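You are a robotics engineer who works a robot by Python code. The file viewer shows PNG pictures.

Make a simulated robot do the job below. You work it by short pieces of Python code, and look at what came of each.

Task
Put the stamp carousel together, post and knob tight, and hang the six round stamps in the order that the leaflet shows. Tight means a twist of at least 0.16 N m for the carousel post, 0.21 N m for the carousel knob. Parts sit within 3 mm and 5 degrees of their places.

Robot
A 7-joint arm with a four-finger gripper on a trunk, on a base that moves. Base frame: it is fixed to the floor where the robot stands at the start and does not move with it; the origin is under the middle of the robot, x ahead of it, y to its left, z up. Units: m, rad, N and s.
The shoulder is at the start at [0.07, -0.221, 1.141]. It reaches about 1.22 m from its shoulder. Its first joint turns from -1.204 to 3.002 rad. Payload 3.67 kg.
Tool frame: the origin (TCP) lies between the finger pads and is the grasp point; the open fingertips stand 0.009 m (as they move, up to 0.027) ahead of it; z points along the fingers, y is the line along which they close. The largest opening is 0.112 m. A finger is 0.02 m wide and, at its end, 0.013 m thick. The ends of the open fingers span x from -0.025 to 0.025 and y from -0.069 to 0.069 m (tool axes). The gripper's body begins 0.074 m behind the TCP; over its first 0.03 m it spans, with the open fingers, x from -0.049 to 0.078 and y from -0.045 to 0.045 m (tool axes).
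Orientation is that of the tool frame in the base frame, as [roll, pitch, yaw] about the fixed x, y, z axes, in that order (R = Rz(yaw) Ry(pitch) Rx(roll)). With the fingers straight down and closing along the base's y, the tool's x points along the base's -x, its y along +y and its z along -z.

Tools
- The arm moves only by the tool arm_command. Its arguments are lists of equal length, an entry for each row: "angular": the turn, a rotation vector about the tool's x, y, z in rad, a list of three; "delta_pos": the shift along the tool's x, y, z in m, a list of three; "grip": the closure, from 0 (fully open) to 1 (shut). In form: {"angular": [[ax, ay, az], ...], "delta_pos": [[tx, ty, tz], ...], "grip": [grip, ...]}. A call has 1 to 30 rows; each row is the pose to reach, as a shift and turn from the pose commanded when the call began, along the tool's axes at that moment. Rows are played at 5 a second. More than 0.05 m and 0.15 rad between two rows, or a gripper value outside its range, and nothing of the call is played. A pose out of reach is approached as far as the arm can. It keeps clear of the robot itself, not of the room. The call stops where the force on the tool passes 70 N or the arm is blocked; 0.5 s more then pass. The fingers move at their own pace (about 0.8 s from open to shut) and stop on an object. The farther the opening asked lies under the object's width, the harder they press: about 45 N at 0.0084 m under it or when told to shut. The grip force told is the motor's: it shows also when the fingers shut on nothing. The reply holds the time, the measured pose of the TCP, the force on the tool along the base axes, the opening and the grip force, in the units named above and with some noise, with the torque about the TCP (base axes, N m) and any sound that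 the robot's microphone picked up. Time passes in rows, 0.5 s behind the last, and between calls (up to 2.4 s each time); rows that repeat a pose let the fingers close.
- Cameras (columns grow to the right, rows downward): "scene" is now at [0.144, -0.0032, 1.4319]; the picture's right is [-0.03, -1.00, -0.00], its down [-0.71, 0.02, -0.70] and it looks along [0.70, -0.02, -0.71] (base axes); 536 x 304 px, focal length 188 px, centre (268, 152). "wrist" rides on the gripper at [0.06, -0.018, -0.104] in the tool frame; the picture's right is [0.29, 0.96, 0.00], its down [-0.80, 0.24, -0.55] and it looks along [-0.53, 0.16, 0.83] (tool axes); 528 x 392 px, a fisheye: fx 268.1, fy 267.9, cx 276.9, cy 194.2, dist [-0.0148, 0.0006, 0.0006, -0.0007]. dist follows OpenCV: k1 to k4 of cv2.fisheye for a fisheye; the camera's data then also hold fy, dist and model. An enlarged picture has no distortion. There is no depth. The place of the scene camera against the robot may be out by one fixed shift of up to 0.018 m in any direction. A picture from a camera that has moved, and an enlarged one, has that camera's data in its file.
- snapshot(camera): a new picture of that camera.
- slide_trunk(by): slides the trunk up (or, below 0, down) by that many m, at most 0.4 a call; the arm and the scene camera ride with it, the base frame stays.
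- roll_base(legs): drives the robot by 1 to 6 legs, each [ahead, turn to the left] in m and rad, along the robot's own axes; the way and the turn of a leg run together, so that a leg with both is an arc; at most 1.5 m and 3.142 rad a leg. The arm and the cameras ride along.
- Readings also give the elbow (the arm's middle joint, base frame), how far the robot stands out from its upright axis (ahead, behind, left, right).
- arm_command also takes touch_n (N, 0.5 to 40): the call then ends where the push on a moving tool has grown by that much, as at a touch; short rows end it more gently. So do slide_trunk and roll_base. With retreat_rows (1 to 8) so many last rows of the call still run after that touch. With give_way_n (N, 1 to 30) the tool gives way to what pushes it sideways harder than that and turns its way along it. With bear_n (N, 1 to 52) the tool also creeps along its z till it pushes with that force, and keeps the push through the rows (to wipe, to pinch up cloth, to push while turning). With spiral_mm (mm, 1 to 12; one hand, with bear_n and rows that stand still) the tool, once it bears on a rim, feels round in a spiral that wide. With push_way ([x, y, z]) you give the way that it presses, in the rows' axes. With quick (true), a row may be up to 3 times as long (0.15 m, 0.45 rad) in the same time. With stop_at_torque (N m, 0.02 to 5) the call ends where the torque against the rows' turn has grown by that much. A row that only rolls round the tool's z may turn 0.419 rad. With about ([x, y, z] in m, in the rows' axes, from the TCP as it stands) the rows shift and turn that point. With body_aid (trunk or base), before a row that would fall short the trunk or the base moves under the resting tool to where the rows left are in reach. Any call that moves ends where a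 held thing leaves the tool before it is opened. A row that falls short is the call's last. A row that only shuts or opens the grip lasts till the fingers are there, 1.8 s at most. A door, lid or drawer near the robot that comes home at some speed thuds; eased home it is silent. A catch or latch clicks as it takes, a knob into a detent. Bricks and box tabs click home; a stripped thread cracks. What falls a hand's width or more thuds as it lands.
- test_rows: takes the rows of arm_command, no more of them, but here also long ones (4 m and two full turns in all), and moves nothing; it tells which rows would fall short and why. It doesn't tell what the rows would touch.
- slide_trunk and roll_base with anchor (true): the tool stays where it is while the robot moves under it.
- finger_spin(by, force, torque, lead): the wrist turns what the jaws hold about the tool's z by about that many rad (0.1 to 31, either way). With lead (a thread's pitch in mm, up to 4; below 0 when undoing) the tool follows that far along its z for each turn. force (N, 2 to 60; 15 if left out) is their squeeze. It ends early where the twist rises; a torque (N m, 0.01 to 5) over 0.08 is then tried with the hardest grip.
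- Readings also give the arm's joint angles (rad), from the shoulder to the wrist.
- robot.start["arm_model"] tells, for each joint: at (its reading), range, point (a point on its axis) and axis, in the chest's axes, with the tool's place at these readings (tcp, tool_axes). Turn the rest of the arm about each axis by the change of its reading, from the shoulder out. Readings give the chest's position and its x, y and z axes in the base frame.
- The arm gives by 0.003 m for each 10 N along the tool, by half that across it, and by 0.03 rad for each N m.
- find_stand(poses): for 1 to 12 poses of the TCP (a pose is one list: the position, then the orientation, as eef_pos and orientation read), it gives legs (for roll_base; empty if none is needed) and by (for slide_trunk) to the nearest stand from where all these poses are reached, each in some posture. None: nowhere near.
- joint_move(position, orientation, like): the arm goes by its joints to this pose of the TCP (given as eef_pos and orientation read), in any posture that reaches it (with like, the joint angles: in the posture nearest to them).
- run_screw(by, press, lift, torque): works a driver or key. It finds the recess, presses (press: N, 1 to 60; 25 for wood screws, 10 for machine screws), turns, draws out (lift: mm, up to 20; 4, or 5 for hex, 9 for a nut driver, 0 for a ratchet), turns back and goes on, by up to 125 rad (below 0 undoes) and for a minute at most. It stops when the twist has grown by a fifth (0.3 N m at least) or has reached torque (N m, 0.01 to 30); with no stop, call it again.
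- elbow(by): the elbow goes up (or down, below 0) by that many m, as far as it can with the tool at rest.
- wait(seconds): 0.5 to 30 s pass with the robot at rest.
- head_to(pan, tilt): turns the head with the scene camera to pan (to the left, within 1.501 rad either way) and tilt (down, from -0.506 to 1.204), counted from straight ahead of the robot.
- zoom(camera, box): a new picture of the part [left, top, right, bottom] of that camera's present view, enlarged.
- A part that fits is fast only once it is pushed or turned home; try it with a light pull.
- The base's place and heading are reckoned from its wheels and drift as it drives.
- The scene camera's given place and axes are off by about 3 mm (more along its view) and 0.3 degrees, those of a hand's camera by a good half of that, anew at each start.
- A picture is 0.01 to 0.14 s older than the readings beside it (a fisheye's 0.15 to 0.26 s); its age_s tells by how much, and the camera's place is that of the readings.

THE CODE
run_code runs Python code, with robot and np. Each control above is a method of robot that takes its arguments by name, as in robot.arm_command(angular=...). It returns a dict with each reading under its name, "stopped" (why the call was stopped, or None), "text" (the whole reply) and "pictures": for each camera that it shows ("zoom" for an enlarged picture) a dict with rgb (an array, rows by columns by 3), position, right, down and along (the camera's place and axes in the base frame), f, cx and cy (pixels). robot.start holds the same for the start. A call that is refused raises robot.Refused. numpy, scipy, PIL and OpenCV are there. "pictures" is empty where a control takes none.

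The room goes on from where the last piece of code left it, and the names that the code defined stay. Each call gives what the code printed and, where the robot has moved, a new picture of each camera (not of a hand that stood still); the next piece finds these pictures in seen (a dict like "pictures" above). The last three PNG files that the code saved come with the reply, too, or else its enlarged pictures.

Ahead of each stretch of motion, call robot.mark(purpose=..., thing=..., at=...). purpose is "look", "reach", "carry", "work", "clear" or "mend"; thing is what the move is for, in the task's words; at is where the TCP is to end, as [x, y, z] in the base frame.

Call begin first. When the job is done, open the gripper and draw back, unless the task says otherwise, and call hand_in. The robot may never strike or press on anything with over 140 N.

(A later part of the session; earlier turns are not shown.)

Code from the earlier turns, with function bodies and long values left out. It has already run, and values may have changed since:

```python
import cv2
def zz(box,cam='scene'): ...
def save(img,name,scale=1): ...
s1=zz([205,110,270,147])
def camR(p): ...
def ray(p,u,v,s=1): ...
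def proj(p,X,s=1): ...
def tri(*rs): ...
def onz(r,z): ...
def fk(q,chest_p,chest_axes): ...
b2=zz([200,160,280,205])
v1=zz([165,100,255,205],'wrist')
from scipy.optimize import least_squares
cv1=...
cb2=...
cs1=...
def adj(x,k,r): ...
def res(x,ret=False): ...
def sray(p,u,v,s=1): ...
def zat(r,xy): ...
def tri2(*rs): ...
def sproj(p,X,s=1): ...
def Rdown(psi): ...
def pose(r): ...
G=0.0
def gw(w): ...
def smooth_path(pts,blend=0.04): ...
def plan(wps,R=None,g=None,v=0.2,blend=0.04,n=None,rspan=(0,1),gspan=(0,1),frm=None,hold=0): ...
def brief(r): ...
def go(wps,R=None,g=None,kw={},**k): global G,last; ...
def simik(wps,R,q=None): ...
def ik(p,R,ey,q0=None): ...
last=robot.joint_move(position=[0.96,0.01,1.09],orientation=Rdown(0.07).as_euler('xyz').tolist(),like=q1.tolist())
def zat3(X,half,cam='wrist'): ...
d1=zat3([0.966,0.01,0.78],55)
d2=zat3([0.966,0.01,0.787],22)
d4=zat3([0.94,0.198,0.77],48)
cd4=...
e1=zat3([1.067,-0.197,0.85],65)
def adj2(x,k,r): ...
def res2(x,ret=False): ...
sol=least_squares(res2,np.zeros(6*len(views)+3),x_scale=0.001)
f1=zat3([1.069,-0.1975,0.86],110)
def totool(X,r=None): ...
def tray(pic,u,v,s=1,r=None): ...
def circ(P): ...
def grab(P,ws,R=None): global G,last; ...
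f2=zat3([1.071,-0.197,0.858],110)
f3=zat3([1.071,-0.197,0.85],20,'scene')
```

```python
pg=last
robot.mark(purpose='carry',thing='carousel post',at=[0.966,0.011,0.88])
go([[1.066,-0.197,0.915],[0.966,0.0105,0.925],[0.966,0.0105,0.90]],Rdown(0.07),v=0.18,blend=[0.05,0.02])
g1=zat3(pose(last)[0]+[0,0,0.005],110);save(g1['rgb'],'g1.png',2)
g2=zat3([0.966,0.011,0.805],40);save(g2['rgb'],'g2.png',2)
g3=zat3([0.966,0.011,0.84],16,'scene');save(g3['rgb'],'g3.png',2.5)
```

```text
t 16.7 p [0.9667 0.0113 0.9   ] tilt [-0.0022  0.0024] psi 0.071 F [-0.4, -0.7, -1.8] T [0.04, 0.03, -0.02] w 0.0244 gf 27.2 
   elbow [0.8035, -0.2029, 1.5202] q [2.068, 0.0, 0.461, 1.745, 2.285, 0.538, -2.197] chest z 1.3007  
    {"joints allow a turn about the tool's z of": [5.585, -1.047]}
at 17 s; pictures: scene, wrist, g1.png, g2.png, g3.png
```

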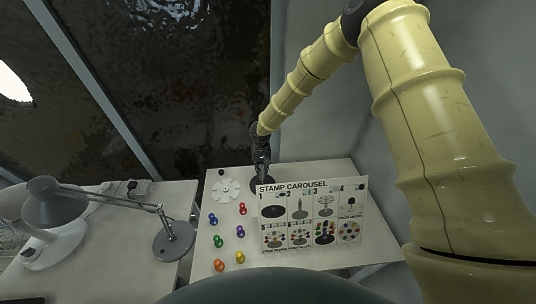

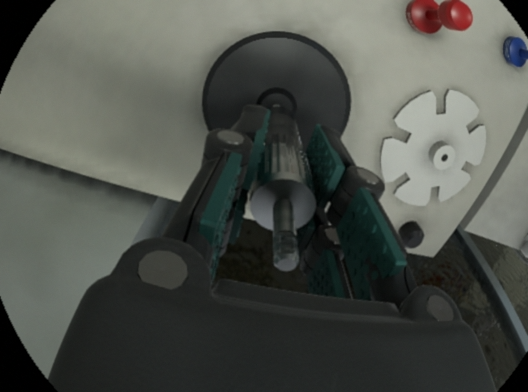

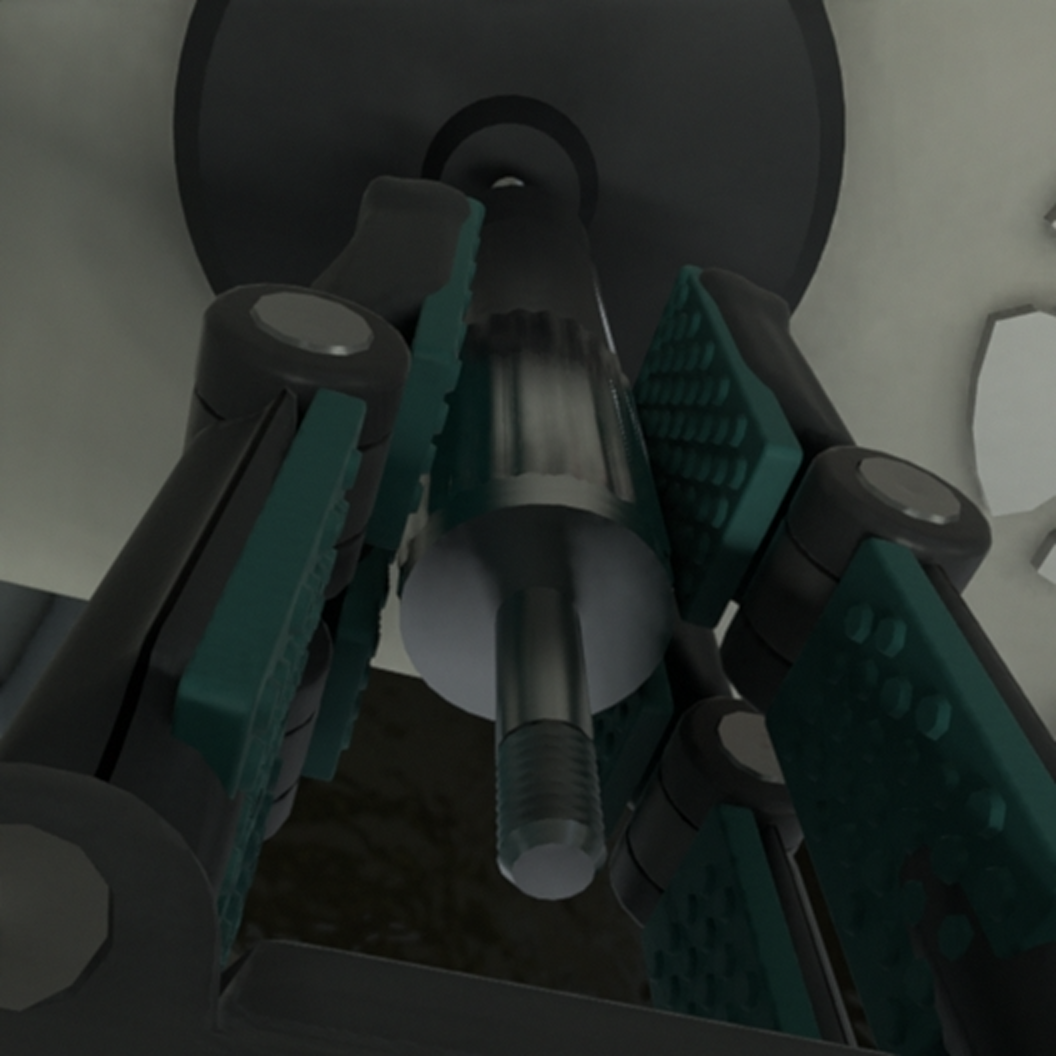

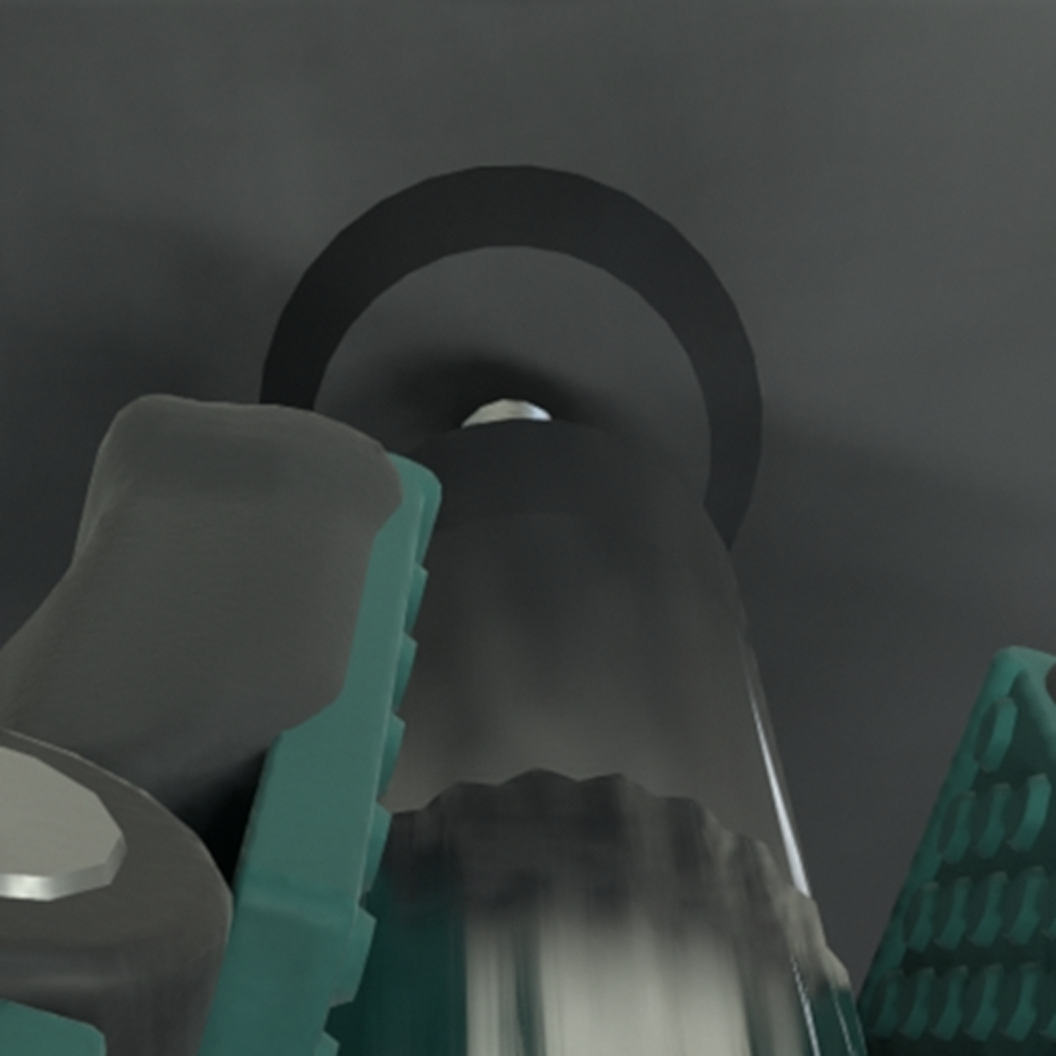

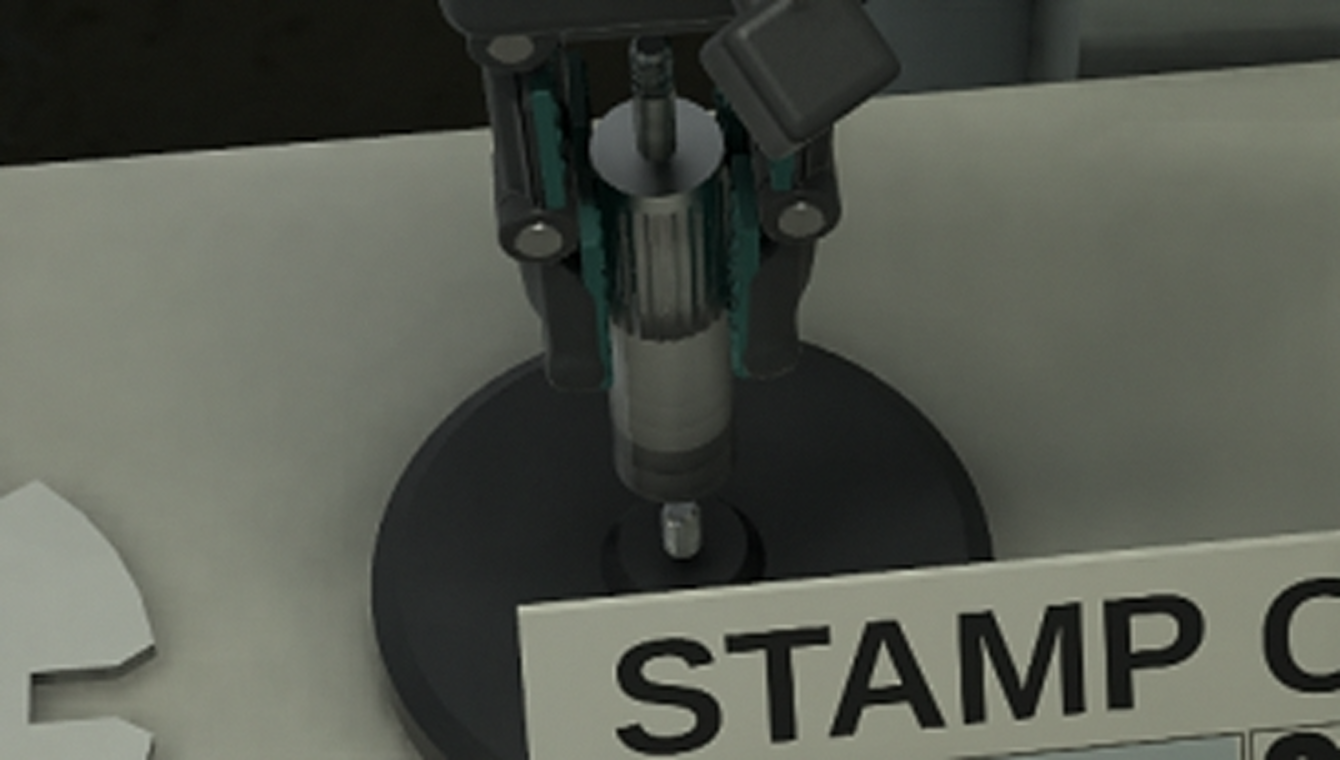

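```python
from scipy.ndimage import map_coordinates, gaussian_filter
def fitcirc(pic,c,rad,z,band=0.002,angs=(0,360),sign=0,scene=False,draw=None,n=120,ch=None):
    pj=sproj if scene else proj; ry=sray if scene else ray
    g=pic['rgb'].astype(float); g=g.mean(2) if ch is None else g@np.array(ch); g=gaussian_filter(g,0.8)
    c=np.array(c[:2],float);pts=[];uv=[]
    for a in np.radians(np.linspace(*angs,n)):
        rr=np.linspace(rad-band,rad+band,81);X=np.c_[c[0]+rr*np.cos(a),c[1]+rr*np.sin(a),np.full(81,z)];q=pj(pic,X)
        if q.min()<2 or q[:,0].max()>g.shape[1]-2 or q[:,1].max()>g.shape[0]-2: continue
        pr=map_coordinates(g,[q[:,1]-.5,q[:,0]-.5],order=3);d=np.gradient(pr);d=np.abs(d) if sign==0 else d*sign
        i=int(np.argmax(d))
        if 2<i<78: pts.append(X[i]);uv.append(q[i])
    pts=np.array(pts);uv=np.array(uv);rng=np.random.default_rng(0);best=None
    tol=1.0*np.linalg.norm(pic['position']-np.r_[c,z])/pic['f']
    for _ in range(300):
        cc,r_,_s=circ(pts[rng.choice(len(pts),3,replace=False)]);m=np.abs(np.linalg.norm(pts[:,:2]-cc,axis=1)-r_)<tol
        if best is None or m.sum()>best.sum(): best=m
    cc,r_,s_=circ(pts[best])
    if draw is not None:
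        for q,m in zip(uv,best): cv2.circle(draw,(int(q[0]*2),int(q[1]*2)),2,(0,255,0) if m else (255,0,0),-1)
    return dict(c=np.r_[cc,z],r=r_,s=s_,n=int(best.sum()),o=ry(pic,0,0)[0])
def withr(f,r): return f['o']+(f['c']-f['o'])*r/f['r']
def big(p): return cv2.resize(p['rgb'],None,fx=2,fy=2,interpolation=cv2.INTER_CUBIC)
g4=zat3([0.966,0.011,0.775],85);im=big(g4)
for rad,z in ((0.0625,0.777),(0.017,0.779),(0.0135,0.784)):
    fa=fitcirc(d1,[0.967,0.009],rad,z);fb=fitcirc(g4,[0.966,0.011],rad,z,draw=im,band=0.0025)
    print(rad,fa,fb,sep='\n')
    ha=(fa['o'][2]-z)/fa['r'];hb=(fb['o'][2]-z)/fb['r'];r_=(fa['o'][2]-fb['o'][2])/(ha-hb);print('  r',r_,withr(fa,r_),withr(fb,r_))
save(im,'g4.png')
im=big(g1);ft=fitcirc(g1,[0.967,0.012],0.013,0.9155,draw=im);print(ft,withr(ft,0.013),totool(withr(ft,0.013)));save(im,'g1.png')
im=big(f2);fb=fitcirc(f2,[1.071,-0.197],0.013,0.758,draw=im,angs=(110,260),band=0.003);print(fb,totool(fb['c'],pg));save(im,'f2.png')
o,d=tray(g1,553,870,2)
for z in (-0.044,-0.046,-0.048): print(o+d*(z-o[2])/d[2])
```

```text
0.0625
{'c': array([0.967 , 0.0087, 0.777 ]), 'r': np.float64(0.06225514755707953), 's': np.float64(0.00012480825434113877), 'n': 109, 'o': array([ 0.9029, -0.0124,  1.1943])}
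{'c': array([0.9662, 0.0101, 0.777 ]), 'r': np.float64(0.06082690510308822), 's': np.float64(0.00011560399790171766), 'n': 58, 'o': array([ 0.9095, -0.0124,  1.0031])}
  r 0.06403311381170004 [0.9688 0.0093 0.7651] [0.9691 0.0113 0.7651]
0.017
{'c': array([0.9666, 0.0087, 0.779 ]), 'r': np.float64(0.017926758333258578), 's': np.float64(3.070423451987009e-05), 'n': 119, 'o': array([ 0.9029, -0.0124,  1.1943])}
{'c': array([0.9655, 0.0098, 0.779 ]), 'r': np.float64(0.01736926349254382), 's': np.float64(0.0001093914787896966), 'n': 73, 'o': array([ 0.9095, -0.0124,  1.0031])}
  r 0.018627516846521655 [0.9691 0.0095 0.7628] [0.9696 0.0115 0.7628]
0.0135
{'c': array([0.9668, 0.0087, 0.784 ]), 'r': np.float64(0.01404196785716426), 's': np.float64(2.8366170266464074e-05), 'n': 120, 'o': array([ 0.9029, -0.0124,  1.1943])}
{'c': array([0.9657, 0.0098, 0.784 ]), 'r': np.float64(0.013517390371244721), 's': np.float64(0.00011902389354861133), 'n': 71, 'o': array([ 0.9095, -0.0124,  1.0031])}
  r 0.014695482197537362 [0.9698 0.0097 0.7649] [0.9706 0.0117 0.7649]
{'c': array([0.9691, 0.0136, 0.9155]), 'r': np.float64(0.013458868145424425), 's': np.float64(6.509495365558051e-05), 'n': 33, 'o': array([ 0.9095, -0.0124,  1.0031])} [0.9671 0.0127 0.9185] [-0.0004  0.0015 -0.0185]
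{'c': array([ 1.0726, -0.1968,  0.758 ]), 'r': np.float64(0.014994150045590982), 's': np.float64(0.00014247493052197357), 'n': 53, 'o': array([ 1.0133, -0.2184,  0.9455])} [-0.0028  0.001   0.0844]
[-0.0048  0.0034 -0.044 ]
[-0.0027  0.0027 -0.046 ]
[-0.0005  0.0019 -0.048 ]
at 17 s; pictures: g4.png, g1.png, f2.png
```

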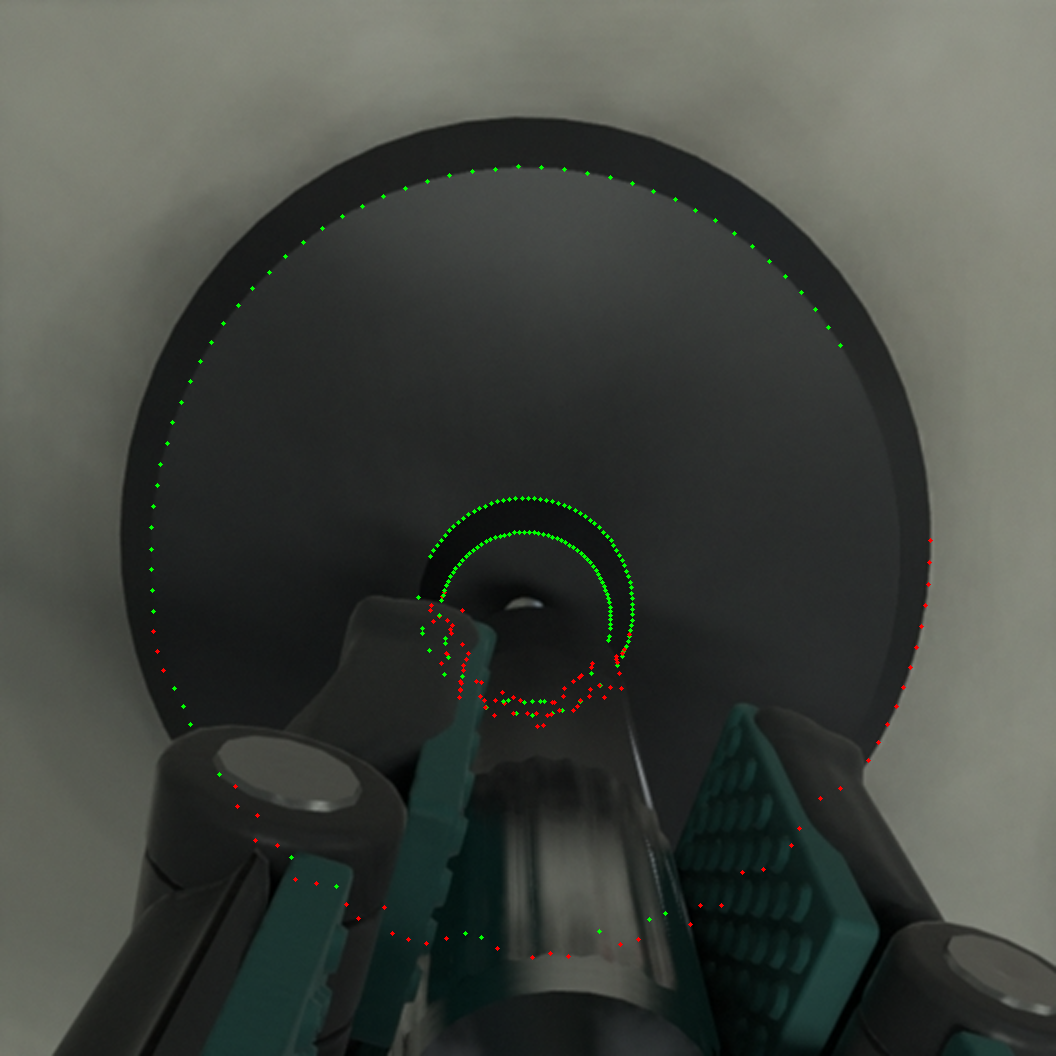

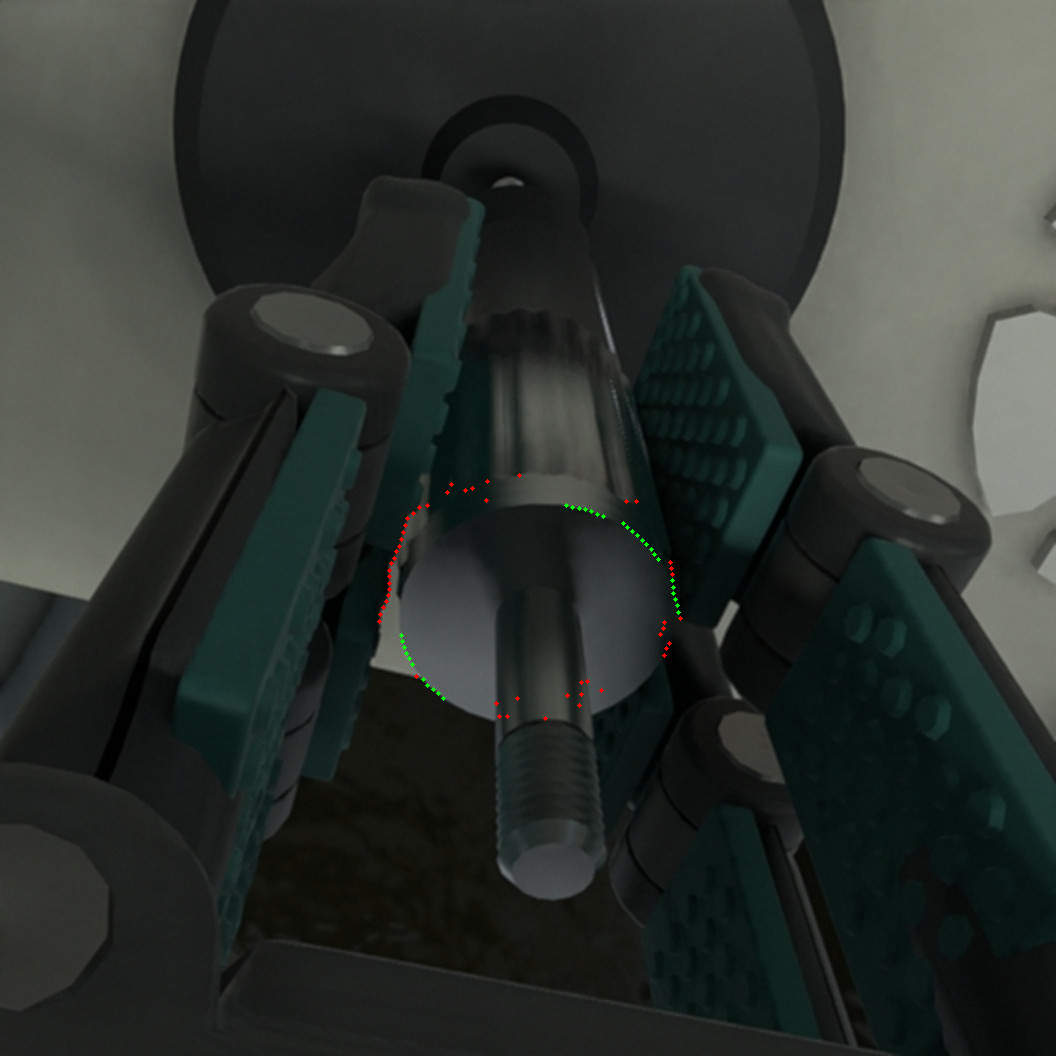

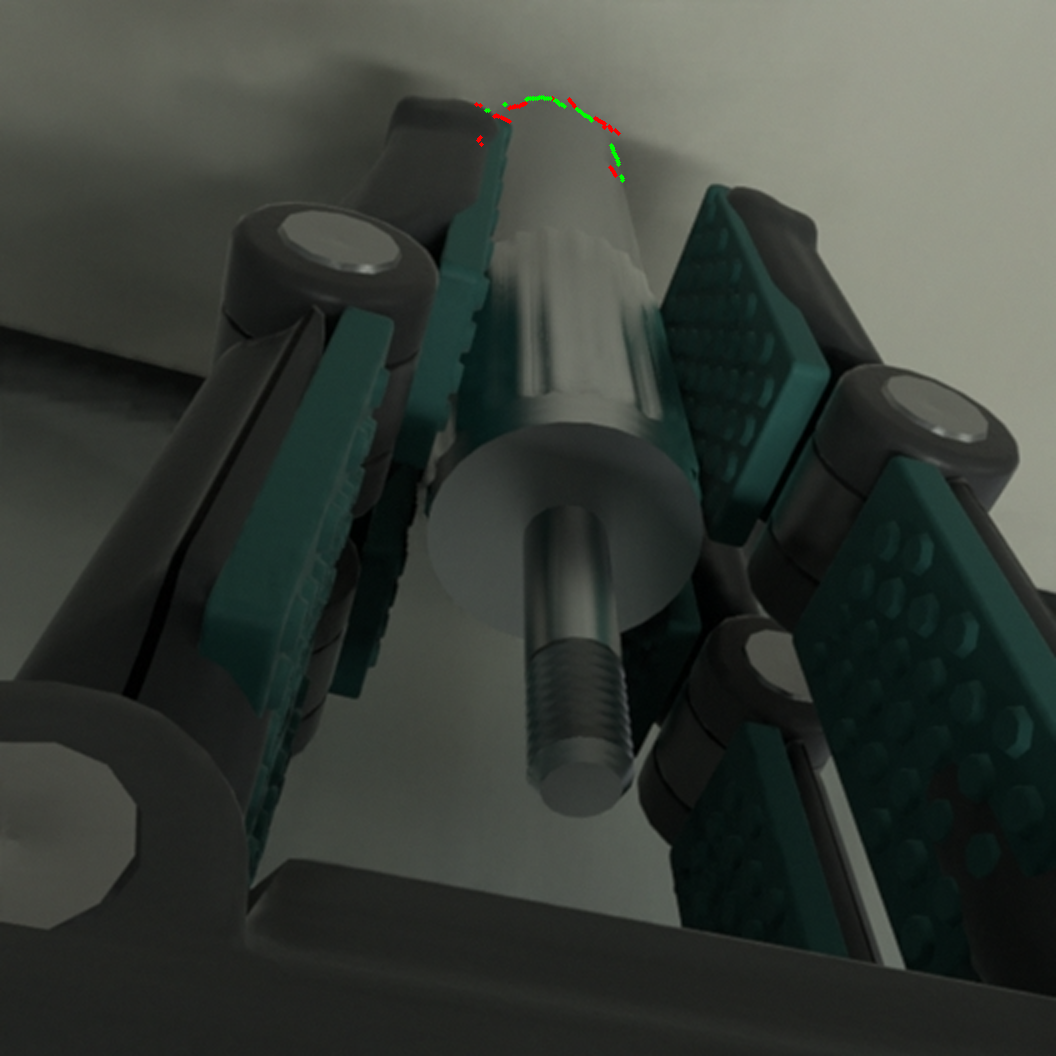

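```python
im=big(g4);im2=big(g2)
for rad,z,pic,an,I in ((0.0675,0.772,g4,(75,305),im),(0.0615,0.777,g4,(130,300),im),(0.0175,0.779,g2,(100,270),im2),(0.0138,0.784,g2,(100,270),im2)):
    fa=fitcirc(d1,[0.967,0.009],rad,z);fb=fitcirc(pic,[0.966,0.010],rad,z,draw=I,band=0.002,angs=an)
    print(rad,fa,fb,sep='\n')
    ha=(fa['o'][2]-z)/fa['r'];hb=(fb['o'][2]-z)/fb['r'];r_=(fa['o'][2]-fb['o'][2])/(ha-hb);print('  r',r_,withr(fa,r_),withr(fb,r_))
save(im,'g4.png');save(np.clip(im2.astype(float)*2.5-40,0,255).astype(np.uint8),'g2.png')
g5=zat3([0.94,0.2,0.77],62);save(g5['rgb'],'g5.png',2)
```

```text
0.0675
{'c': array([0.9671, 0.0087, 0.772 ]), 'r': np.float64(0.06831141307667969), 's': np.float64(3.660917465180474e-05), 'n': 120, 'o': array([ 0.9029, -0.0124,  1.1943])}
{'c': array([0.9664, 0.0102, 0.772 ]), 'r': np.float64(0.06696707248838651), 's': np.float64(7.025400886737332e-05), 'n': 116, 'o': array([ 0.9095, -0.0124,  1.0031])}
  r 0.07001012970079447 [0.9687 0.0093 0.7615] [0.969  0.0112 0.7615]
0.0615
{'c': array([0.967 , 0.0087, 0.777 ]), 'r': np.float64(0.06225514755707953), 's': np.float64(0.00012480825434113877), 'n': 109, 'o': array([ 0.9029, -0.0124,  1.1943])}
{'c': array([0.9661, 0.01  , 0.777 ]), 'r': np.float64(0.06075456529930841), 's': np.float64(5.351159493737391e-05), 'n': 114, 'o': array([ 0.9095, -0.0124,  1.0031])}
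  r 0.06412816746515873 [0.9689 0.0094 0.7644] [0.9692 0.0112 0.7644]
0.0175
{'c': array([0.9666, 0.0087, 0.779 ]), 'r': np.float64(0.017926834314080705), 's': np.float64(3.0587989155236815e-05), 'n': 120, 'o': array([ 0.9029, -0.0124,  1.1943])}
{'c': array([0.9657, 0.0098, 0.779 ]), 'r': np.float64(0.01751452818269363), 's': np.float64(2.9688303540395375e-05), 'n': 120, 'o': array([ 0.9095, -0.0124,  1.0031])}
  r 0.018435497348483845 [0.9684 0.0093 0.7672] [0.9686 0.011  0.7672]
0.0138
{'c': array([0.9668, 0.0087, 0.784 ]), 'r': np.float64(0.01404196785716426), 's': np.float64(2.8366170266464135e-05), 'n': 120, 'o': array([ 0.9029, -0.0124,  1.1943])}
{'c': array([0.9659, 0.0098, 0.784 ]), 'r': np.float64(0.013678516515993114), 's': np.float64(2.4868510212866656e-05), 'n': 120, 'o': array([ 0.9095, -0.0124,  1.0031])}
  r 0.014482947689836472 [0.9688 0.0094 0.7711] [0.9692 0.0112 0.7711]
at 17 s; pictures: g4.png, g2.png, g5.png
```

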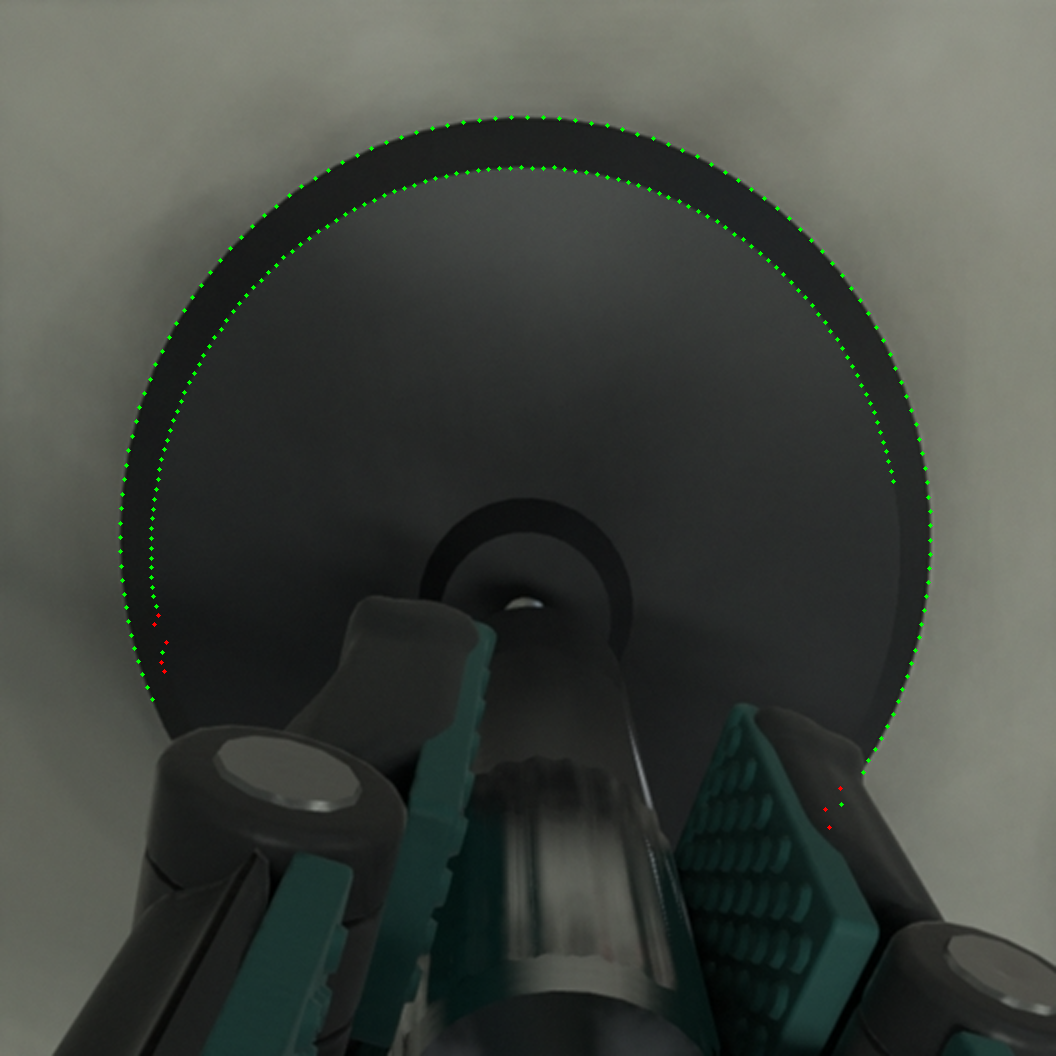

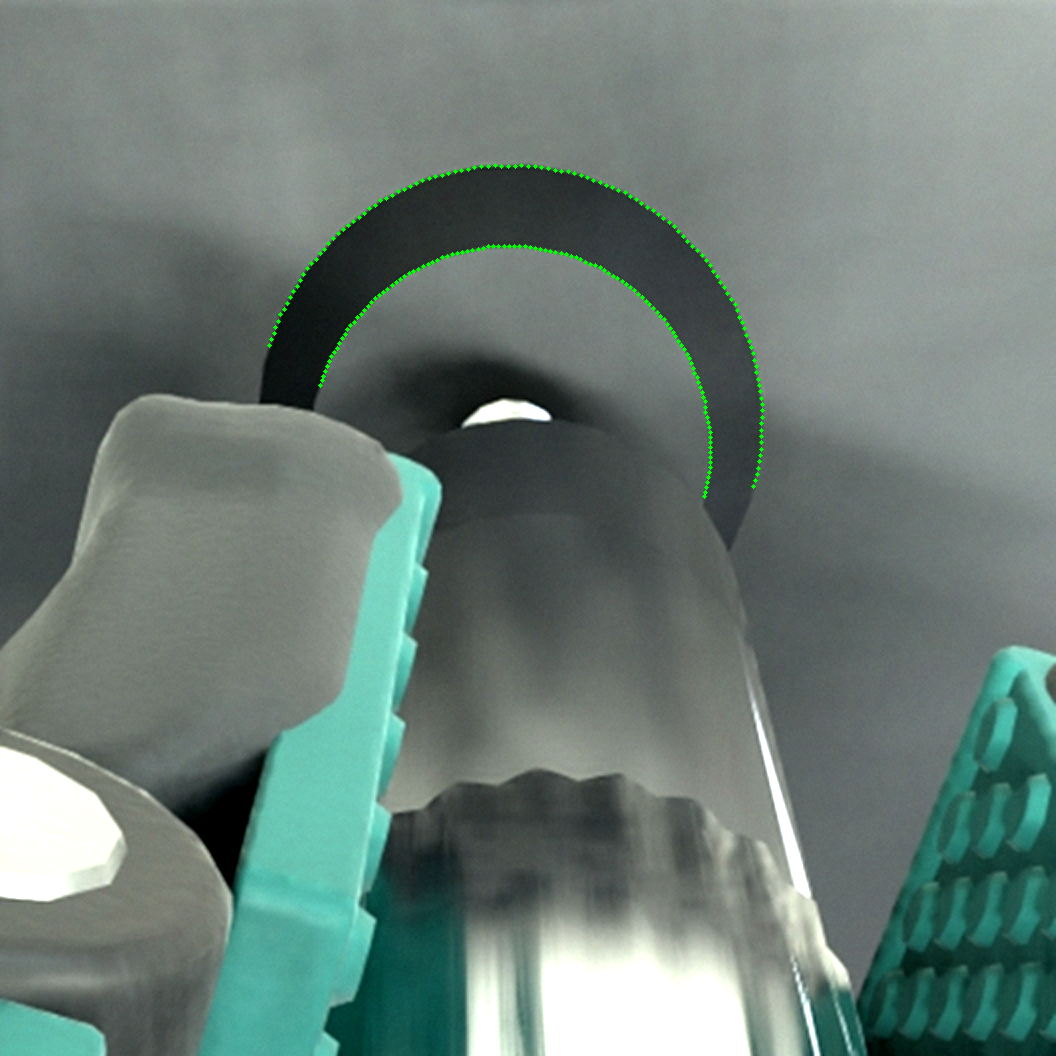

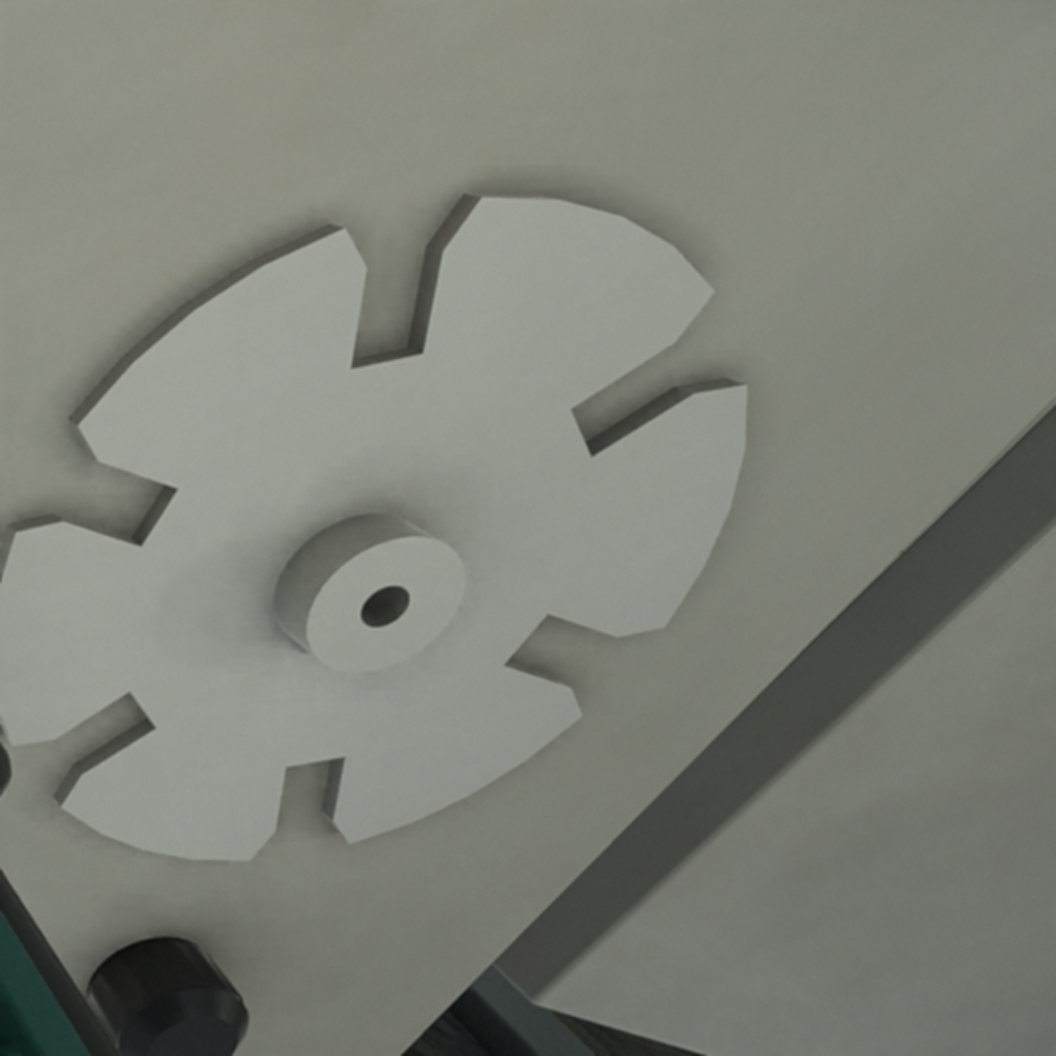

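```python
cg5=[(178,489),(141,546),(352,369),(423,353),(571,409),(592,457),(547,614),(504,665),(345,757),(286,767),(156,728),(130,692),(385,606)]
for a,b in zip(cd4,cg5): print(tri(ray(d4,*a,2),ray(g5,*b,2)),tri(ray(v1,*cv1[cd4.index(a)],1.7),ray(g5,*b,2)))
for z in (0.75,0.755,0.76,0.765):
    print(z,[ (lambda c:(c[0],round(c[1],5),round(c[2],5)))(circ([onz(ray(p,*uv,s),z) for uv in c[:12]])) for p,c,s in ((v1,cv1,1.7),(d4,cd4,2),(g5,cg5,2),(b2,cb2,2.5),(s1,cs1,2.5))])
for L in (0.0844,0.0924):
    pts=[onz(ray(g2,*uv,2),0.9-L) for uv in [(462,428),(525,419),(600,427),(660,457),(705,502),(728,550)]]
    s=least_squares(lambda c:[np.linalg.norm(p[:2]-c)-0.013 for p in pts],[0.967,0.012]);print(L,circ(pts),s.x,s.fun)
for p in (d1,d2,d4,g2,g4,g5): print(p['f'],p['cx'],p['cy'])
```

```text
(array([0.9388, 0.1508, 0.761 ]), [0.0, 0.0]) (array([0.9384, 0.15  , 0.7619]), [0.0003, 0.0003])
(array([0.9518, 0.1519, 0.7603]), [0.0001, 0.0001]) (array([0.9512, 0.1507, 0.7619]), [0.0002, 0.0002])
(array([0.9072, 0.1671, 0.7604]), [0.0001, 0.0001]) (array([0.9068, 0.1661, 0.7612]), [0.0007, 0.0007])
(array([0.8999, 0.1782, 0.7598]), [0.0002, 0.0002]) (array([0.8998, 0.1767, 0.7613]), [0.0005, 0.0005])
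(array([0.898 , 0.2136, 0.7598]), [0.0001, 0.0001]) (array([0.8977, 0.2125, 0.7606]), [0.0005, 0.0005])
(array([0.9037, 0.225 , 0.7602]), [0.0001, 0.0001]) (array([0.9034, 0.2238, 0.7611]), [0.0005, 0.0005])
(array([0.9334, 0.2445, 0.76  ]), [0.0, 0.0]) (array([0.9332, 0.2436, 0.7607]), [0.0002, 0.0002])
(array([0.9463, 0.2453, 0.7602]), [0.0, 0.0]) (array([0.9459, 0.2444, 0.7609]), [0.0003, 0.0003])
(array([0.978 , 0.2293, 0.7604]), [0.0001, 0.0001]) (array([0.9776, 0.2285, 0.7612]), [0.0, 0.0])
(array([0.9852, 0.2185, 0.7601]), [0.0002, 0.0002]) (array([0.9847, 0.2174, 0.7613]), [0.0001, 0.0001])
(array([0.9872, 0.1828, 0.7605]), [0.0003, 0.0003]) (array([0.9866, 0.1819, 0.7619]), [0.0002, 0.0002])
(array([0.9816, 0.1714, 0.7604]), [0.0003, 0.0003]) (array([0.9808, 0.1702, 0.7622]), [0.0001, 0.0001])
(array([0.9427, 0.1987, 0.7725]), [0.0001, 0.0001]) (array([0.9422, 0.197 , 0.7742]), [0.0002, 0.0002])
0.75 [(array([0.9476, 0.1953]), np.float64(0.04838), np.float64(0.00012)), (array([0.9436, 0.2031]), np.float64(0.04839), np.float64(0.00012)), (array([0.944 , 0.2071]), np.float64(0.049), np.float64(0.0001)), (array([0.9619, 0.2026]), np.float64(0.04874), np.float64(0.00028)), (array([0.9776, 0.2021]), np.float64(0.04929), np.float64(0.00024))]
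0.755 [(array([0.9451, 0.1961]), np.float64(0.04799), np.float64(0.00012)), (array([0.9431, 0.2007]), np.float64(0.04785), np.float64(0.00012)), (array([0.9433, 0.2028]), np.float64(0.04803), np.float64(0.0001)), (array([0.9585, 0.2014]), np.float64(0.04845), np.float64(0.00027)), (array([0.9714, 0.2006]), np.float64(0.04893), np.float64(0.00023))]
0.76 [(array([0.9427, 0.1968]), np.float64(0.0476), np.float64(0.00012)), (array([0.9427, 0.1983]), np.float64(0.0473), np.float64(0.00012)), (array([0.9426, 0.1984]), np.float64(0.04706), np.float64(9e-05)), (array([0.9552, 0.2002]), np.float64(0.04816), np.float64(0.00027)), (array([0.9653, 0.1991]), np.float64(0.04857), np.float64(0.00023))]
0.765 [(array([0.9402, 0.1976]), np.float64(0.04722), np.float64(0.00011)), (array([0.9422, 0.1958]), np.float64(0.04676), np.float64(0.00012)), (array([0.9419, 0.1941]), np.float64(0.0461), np.float64(9e-05)), (array([0.9519, 0.199 ]), np.float64(0.04788), np.float64(0.00027)), (array([0.9592, 0.1976]), np.float64(0.04821), np.float64(0.00023))]
0.0844 (array([0.9668, 0.0116]), np.float64(0.01251350656995918), np.float64(7.489553053161688e-05)) [0.9673 0.0116] [ 0.     -0.0001  0.0001  0.0001  0.0001 -0.0001]
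0.0924 (array([0.9692, 0.0126]), np.float64(0.013047416183781347), np.float64(7.809107316706691e-05)) [0.9692 0.0126] [ 0.0001 -0.0001 -0.      0.      0.0001 -0.0001]
1001.4 272.6 752.9
1969.7 279.3 1161.4
1038.2 -234.6 665.2
1581.0 256.8 748.6
675.6 263.5 533.4
614.1 -258.1 400.6
at 17 s; pictures: none, as the robot has not moved
```

```python
pB=last
robot.mark(purpose='carry',thing='carousel post',at=[0.9667,0.010,0.872])
go([[0.9666,0.0101,0.892],[0.9666,0.0101,0.86]],Rdown(0.071),v=0.02,blend=0.003,kw=dict(touch_n=4))
h2=zat3([0.966,0.011,0.785],45);save(np.clip(big(h2).astype(float)*2-20,0,255).astype(np.uint8),'h2.png')
h3=zat3([0.966,0.011,0.83],16,'scene');save(h3['rgb'],'h3.png',2.5)
```

```text
t 19.3 p [0.9655 0.0093 0.8708] tilt [-0.0041  0.0013] psi 0.071 F [-2.2, -1.8, -0.2] T [-0.02, 0.06, -0.03] w 0.0244 gf 26.2 
   elbow [0.8103, -0.1889, 1.5037] q [2.032, -0.028, 0.428, 1.723, 2.299, 0.501, -2.208] chest z 1.3007 STOP stopped in row 10: the force on the tool changed by as much as was asked; the commanded pose now lies on the row's line, as far along as the tool got
    {"joints allow a turn about the tool's z of": [5.585, -1.047], 'stopped in row 10': "the force on the tool changed by as much as was asked; the commanded pose now lies on the row's line, as far along as the tool got"}
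at 19 s; pictures: scene, wrist, h2.png, h3.png
```

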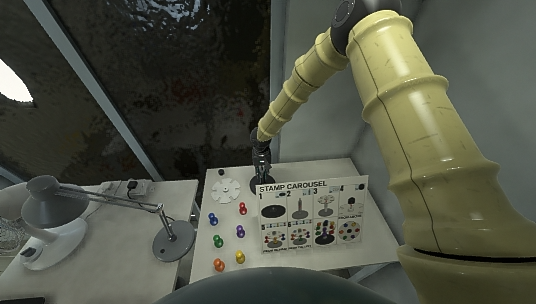

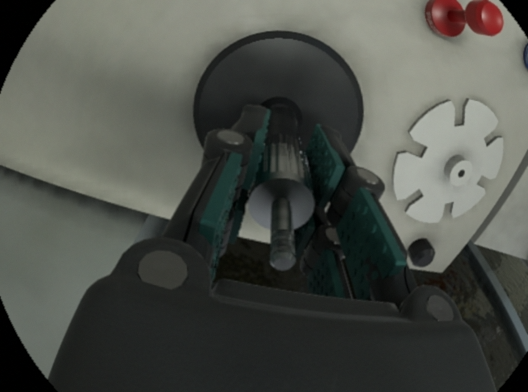

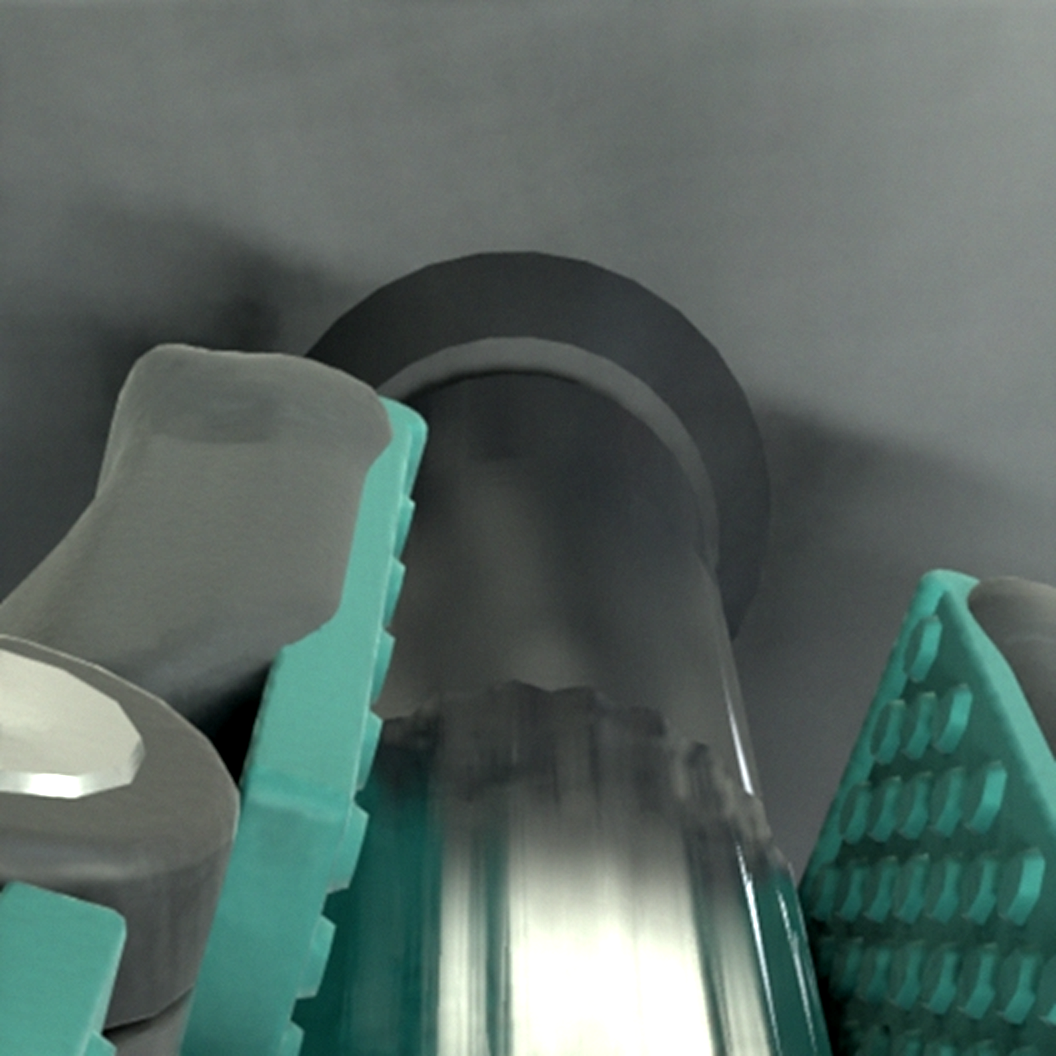

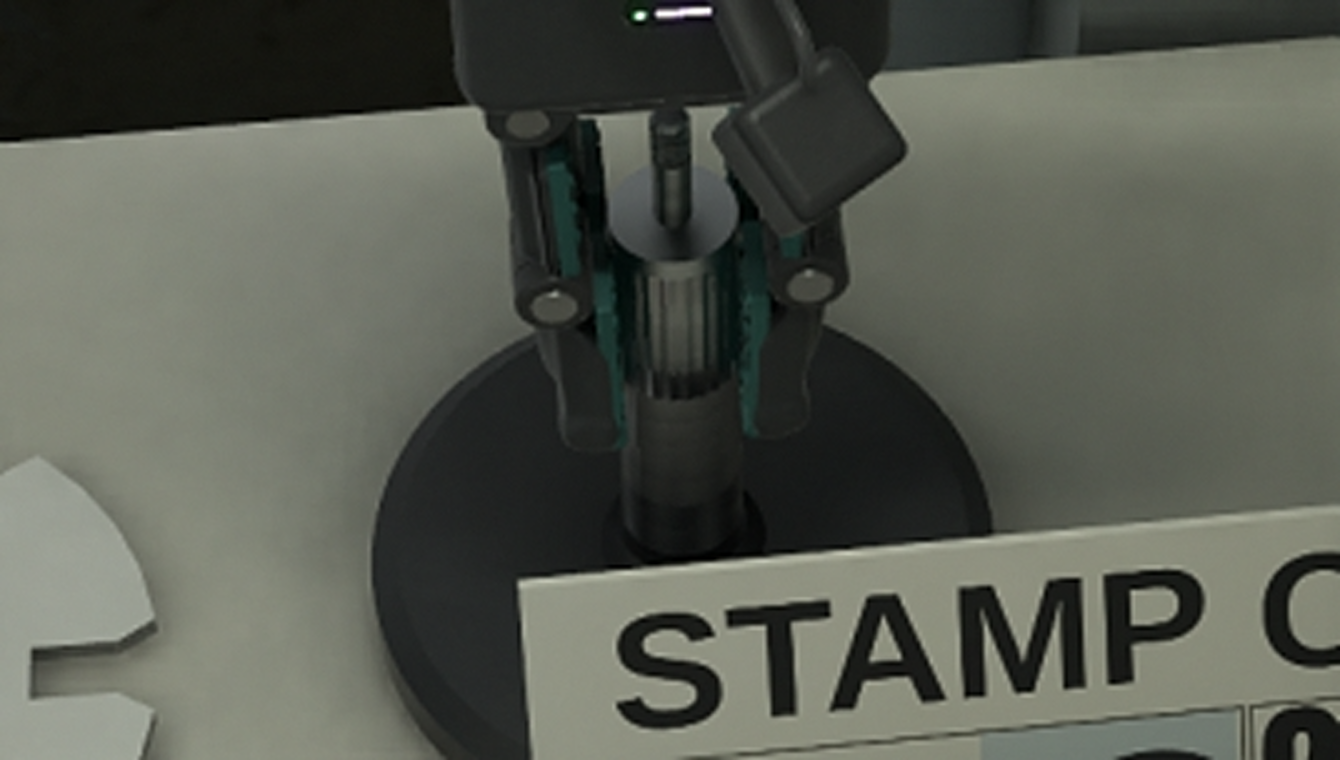

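```python
im=big(h2)
fa=fitcirc(h2,[0.969,0.011],0.0145,0.771,angs=(110,240),band=0.0012,draw=im,sign=-1);print(fa,withr(fa,0.01448))
pts=[onz(ray(h2,*uv,2),0.8708-0.0924) for uv in [(412,400),(460,379),(515,372),(580,384),(640,418),(680,467),(700,520)]];print(circ(pts))
h1=zat3(pose(last)[0]+[0,0,0.025],60);save(h1['rgb'],'h1.png',2)
h4=zat3([0.966,0.011,0.775],95);fb=fitcirc(h4,[0.969,0.011],0.07,0.7615,angs=(80,290));print(fb,withr(fb,0.07))
```

```text
{'c': array([0.9697, 0.0116, 0.771 ]), 'r': np.float64(0.014962034986134902), 's': np.float64(2.551860354095222e-05), 'n': 120, 'o': array([ 0.9086, -0.0141,  0.9747])} [0.9677 0.0108 0.7776]
(array([0.9688, 0.0111]), np.float64(0.013521378483662295), np.float64(2.2593520133662037e-05))
{'c': array([0.9689, 0.0109, 0.7615]), 'r': np.float64(0.07163651695702382), 's': np.float64(7.78899723966459e-05), 'n': 55, 'o': array([ 0.9086, -0.0141,  0.9747])} [0.9676 0.0103 0.7664]
at 19 s; pictures: h1.png
```

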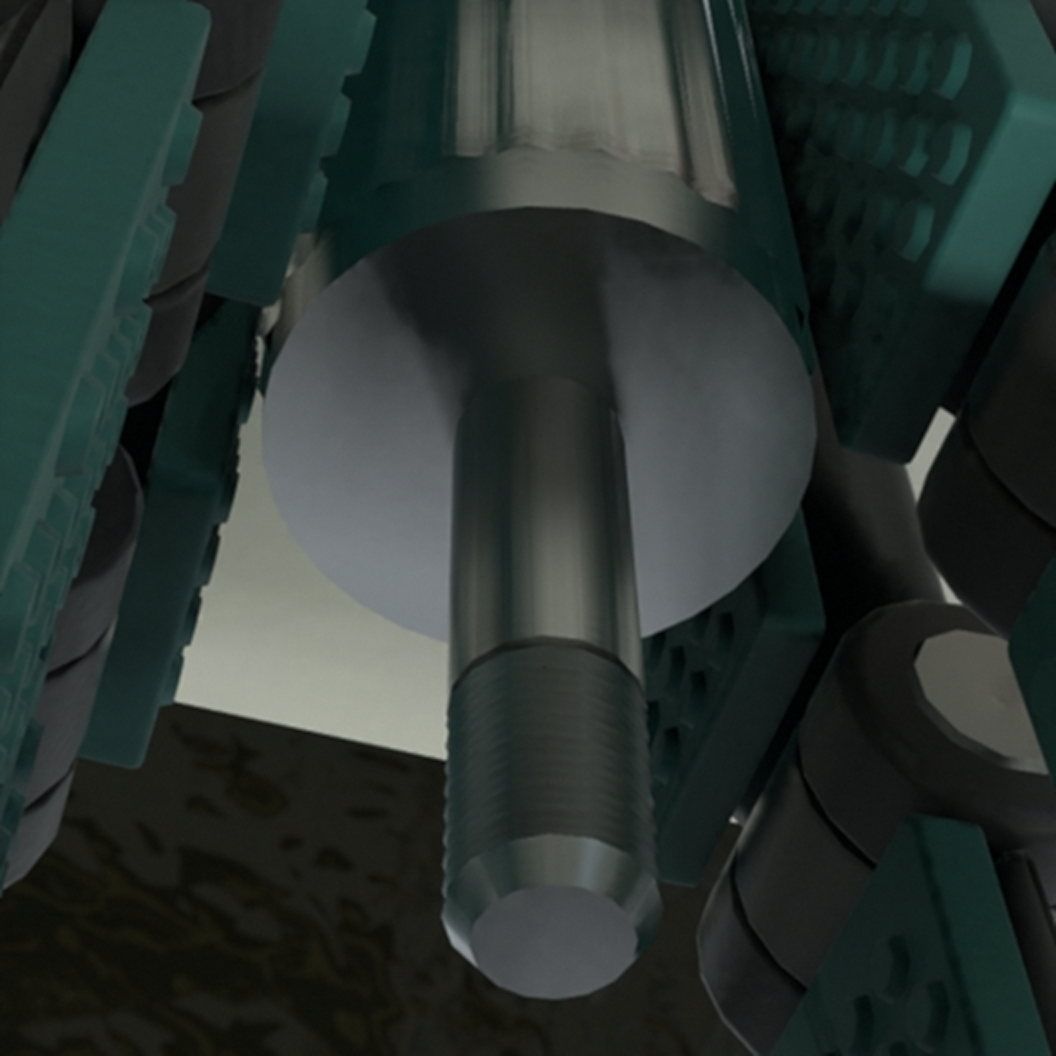

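```python
im=big(h4)
fb=fitcirc(h4,[0.969,0.011],0.0715,0.7615,angs=(80,290),band=0.003,draw=im,sign=1);print(fb,withr(fb,0.07))
fb=fitcirc(h4,[0.969,0.011],0.065,0.7644,angs=(130,290),band=0.002,draw=im,sign=-1);print(fb,withr(fb,0.0641))
save(im,'h4.png')
r=robot.snapshot(camera='wrist');print({k:v for k,v in r.items() if k!='pictures'})
for p in (d1,g4,h4,h2,h1): print(p['f'],p['cx'],p['cy'],p['age_s'],p['position'])
pts=[onz(ray(h1,*uv,2),0.8708+0.016) for uv in [(262,420),(300,315),(400,238),(540,207),(700,247),(790,335),(815,430),(770,555),(670,627),(420,635),(320,570)]];c=circ(pts);print(c)
f=dict(c=np.r_[c[0],0.8868],r=c[1],o=h1['position']);print(withr(f,.013),totool(withr(f,.013)))
print(onz(ray(h1,554,942,2),withr(f,.013)[2]+0.031))
```

```text
{'c': array([0.9693, 0.0114, 0.7615]), 'r': np.float64(0.07224163055607835), 's': np.float64(4.246354926187748e-05), 'n': 118, 'o': array([ 0.9086, -0.0141,  0.9747])} [0.9674 0.0107 0.7681]
{'c': array([0.9697, 0.0116, 0.7644]), 'r': np.float64(0.06633981131722091), 's': np.float64(5.6682678571473605e-05), 'n': 118, 'o': array([ 0.9086, -0.0141,  0.9747])} [0.9676 0.0107 0.7715]
{'stopped': None, 'text': 'taken', 'taken': ''}
1001.4 272.6 752.9 0.225 [ 0.9029 -0.0124  1.1943]
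675.6 263.5 533.4 0.227 [ 0.9095 -0.0124  1.0031]
601.8 257.3 477.7 0.224 [ 0.9086 -0.0141  0.9747]
1418.1 245.7 666.6 0.224 [ 0.9086 -0.0141  0.9747]
1121.7 249.8 170.0 0.224 [ 0.9086 -0.0141  0.9747]
(array([0.9679, 0.0109]), np.float64(0.013417521940633219), np.float64(4.8432812724537205e-05))
[0.9661 0.0101 0.8895] [-0.0005  0.0008 -0.0187]
[0.965  0.0097 0.9205]
at 19 s; pictures: h4.png
```

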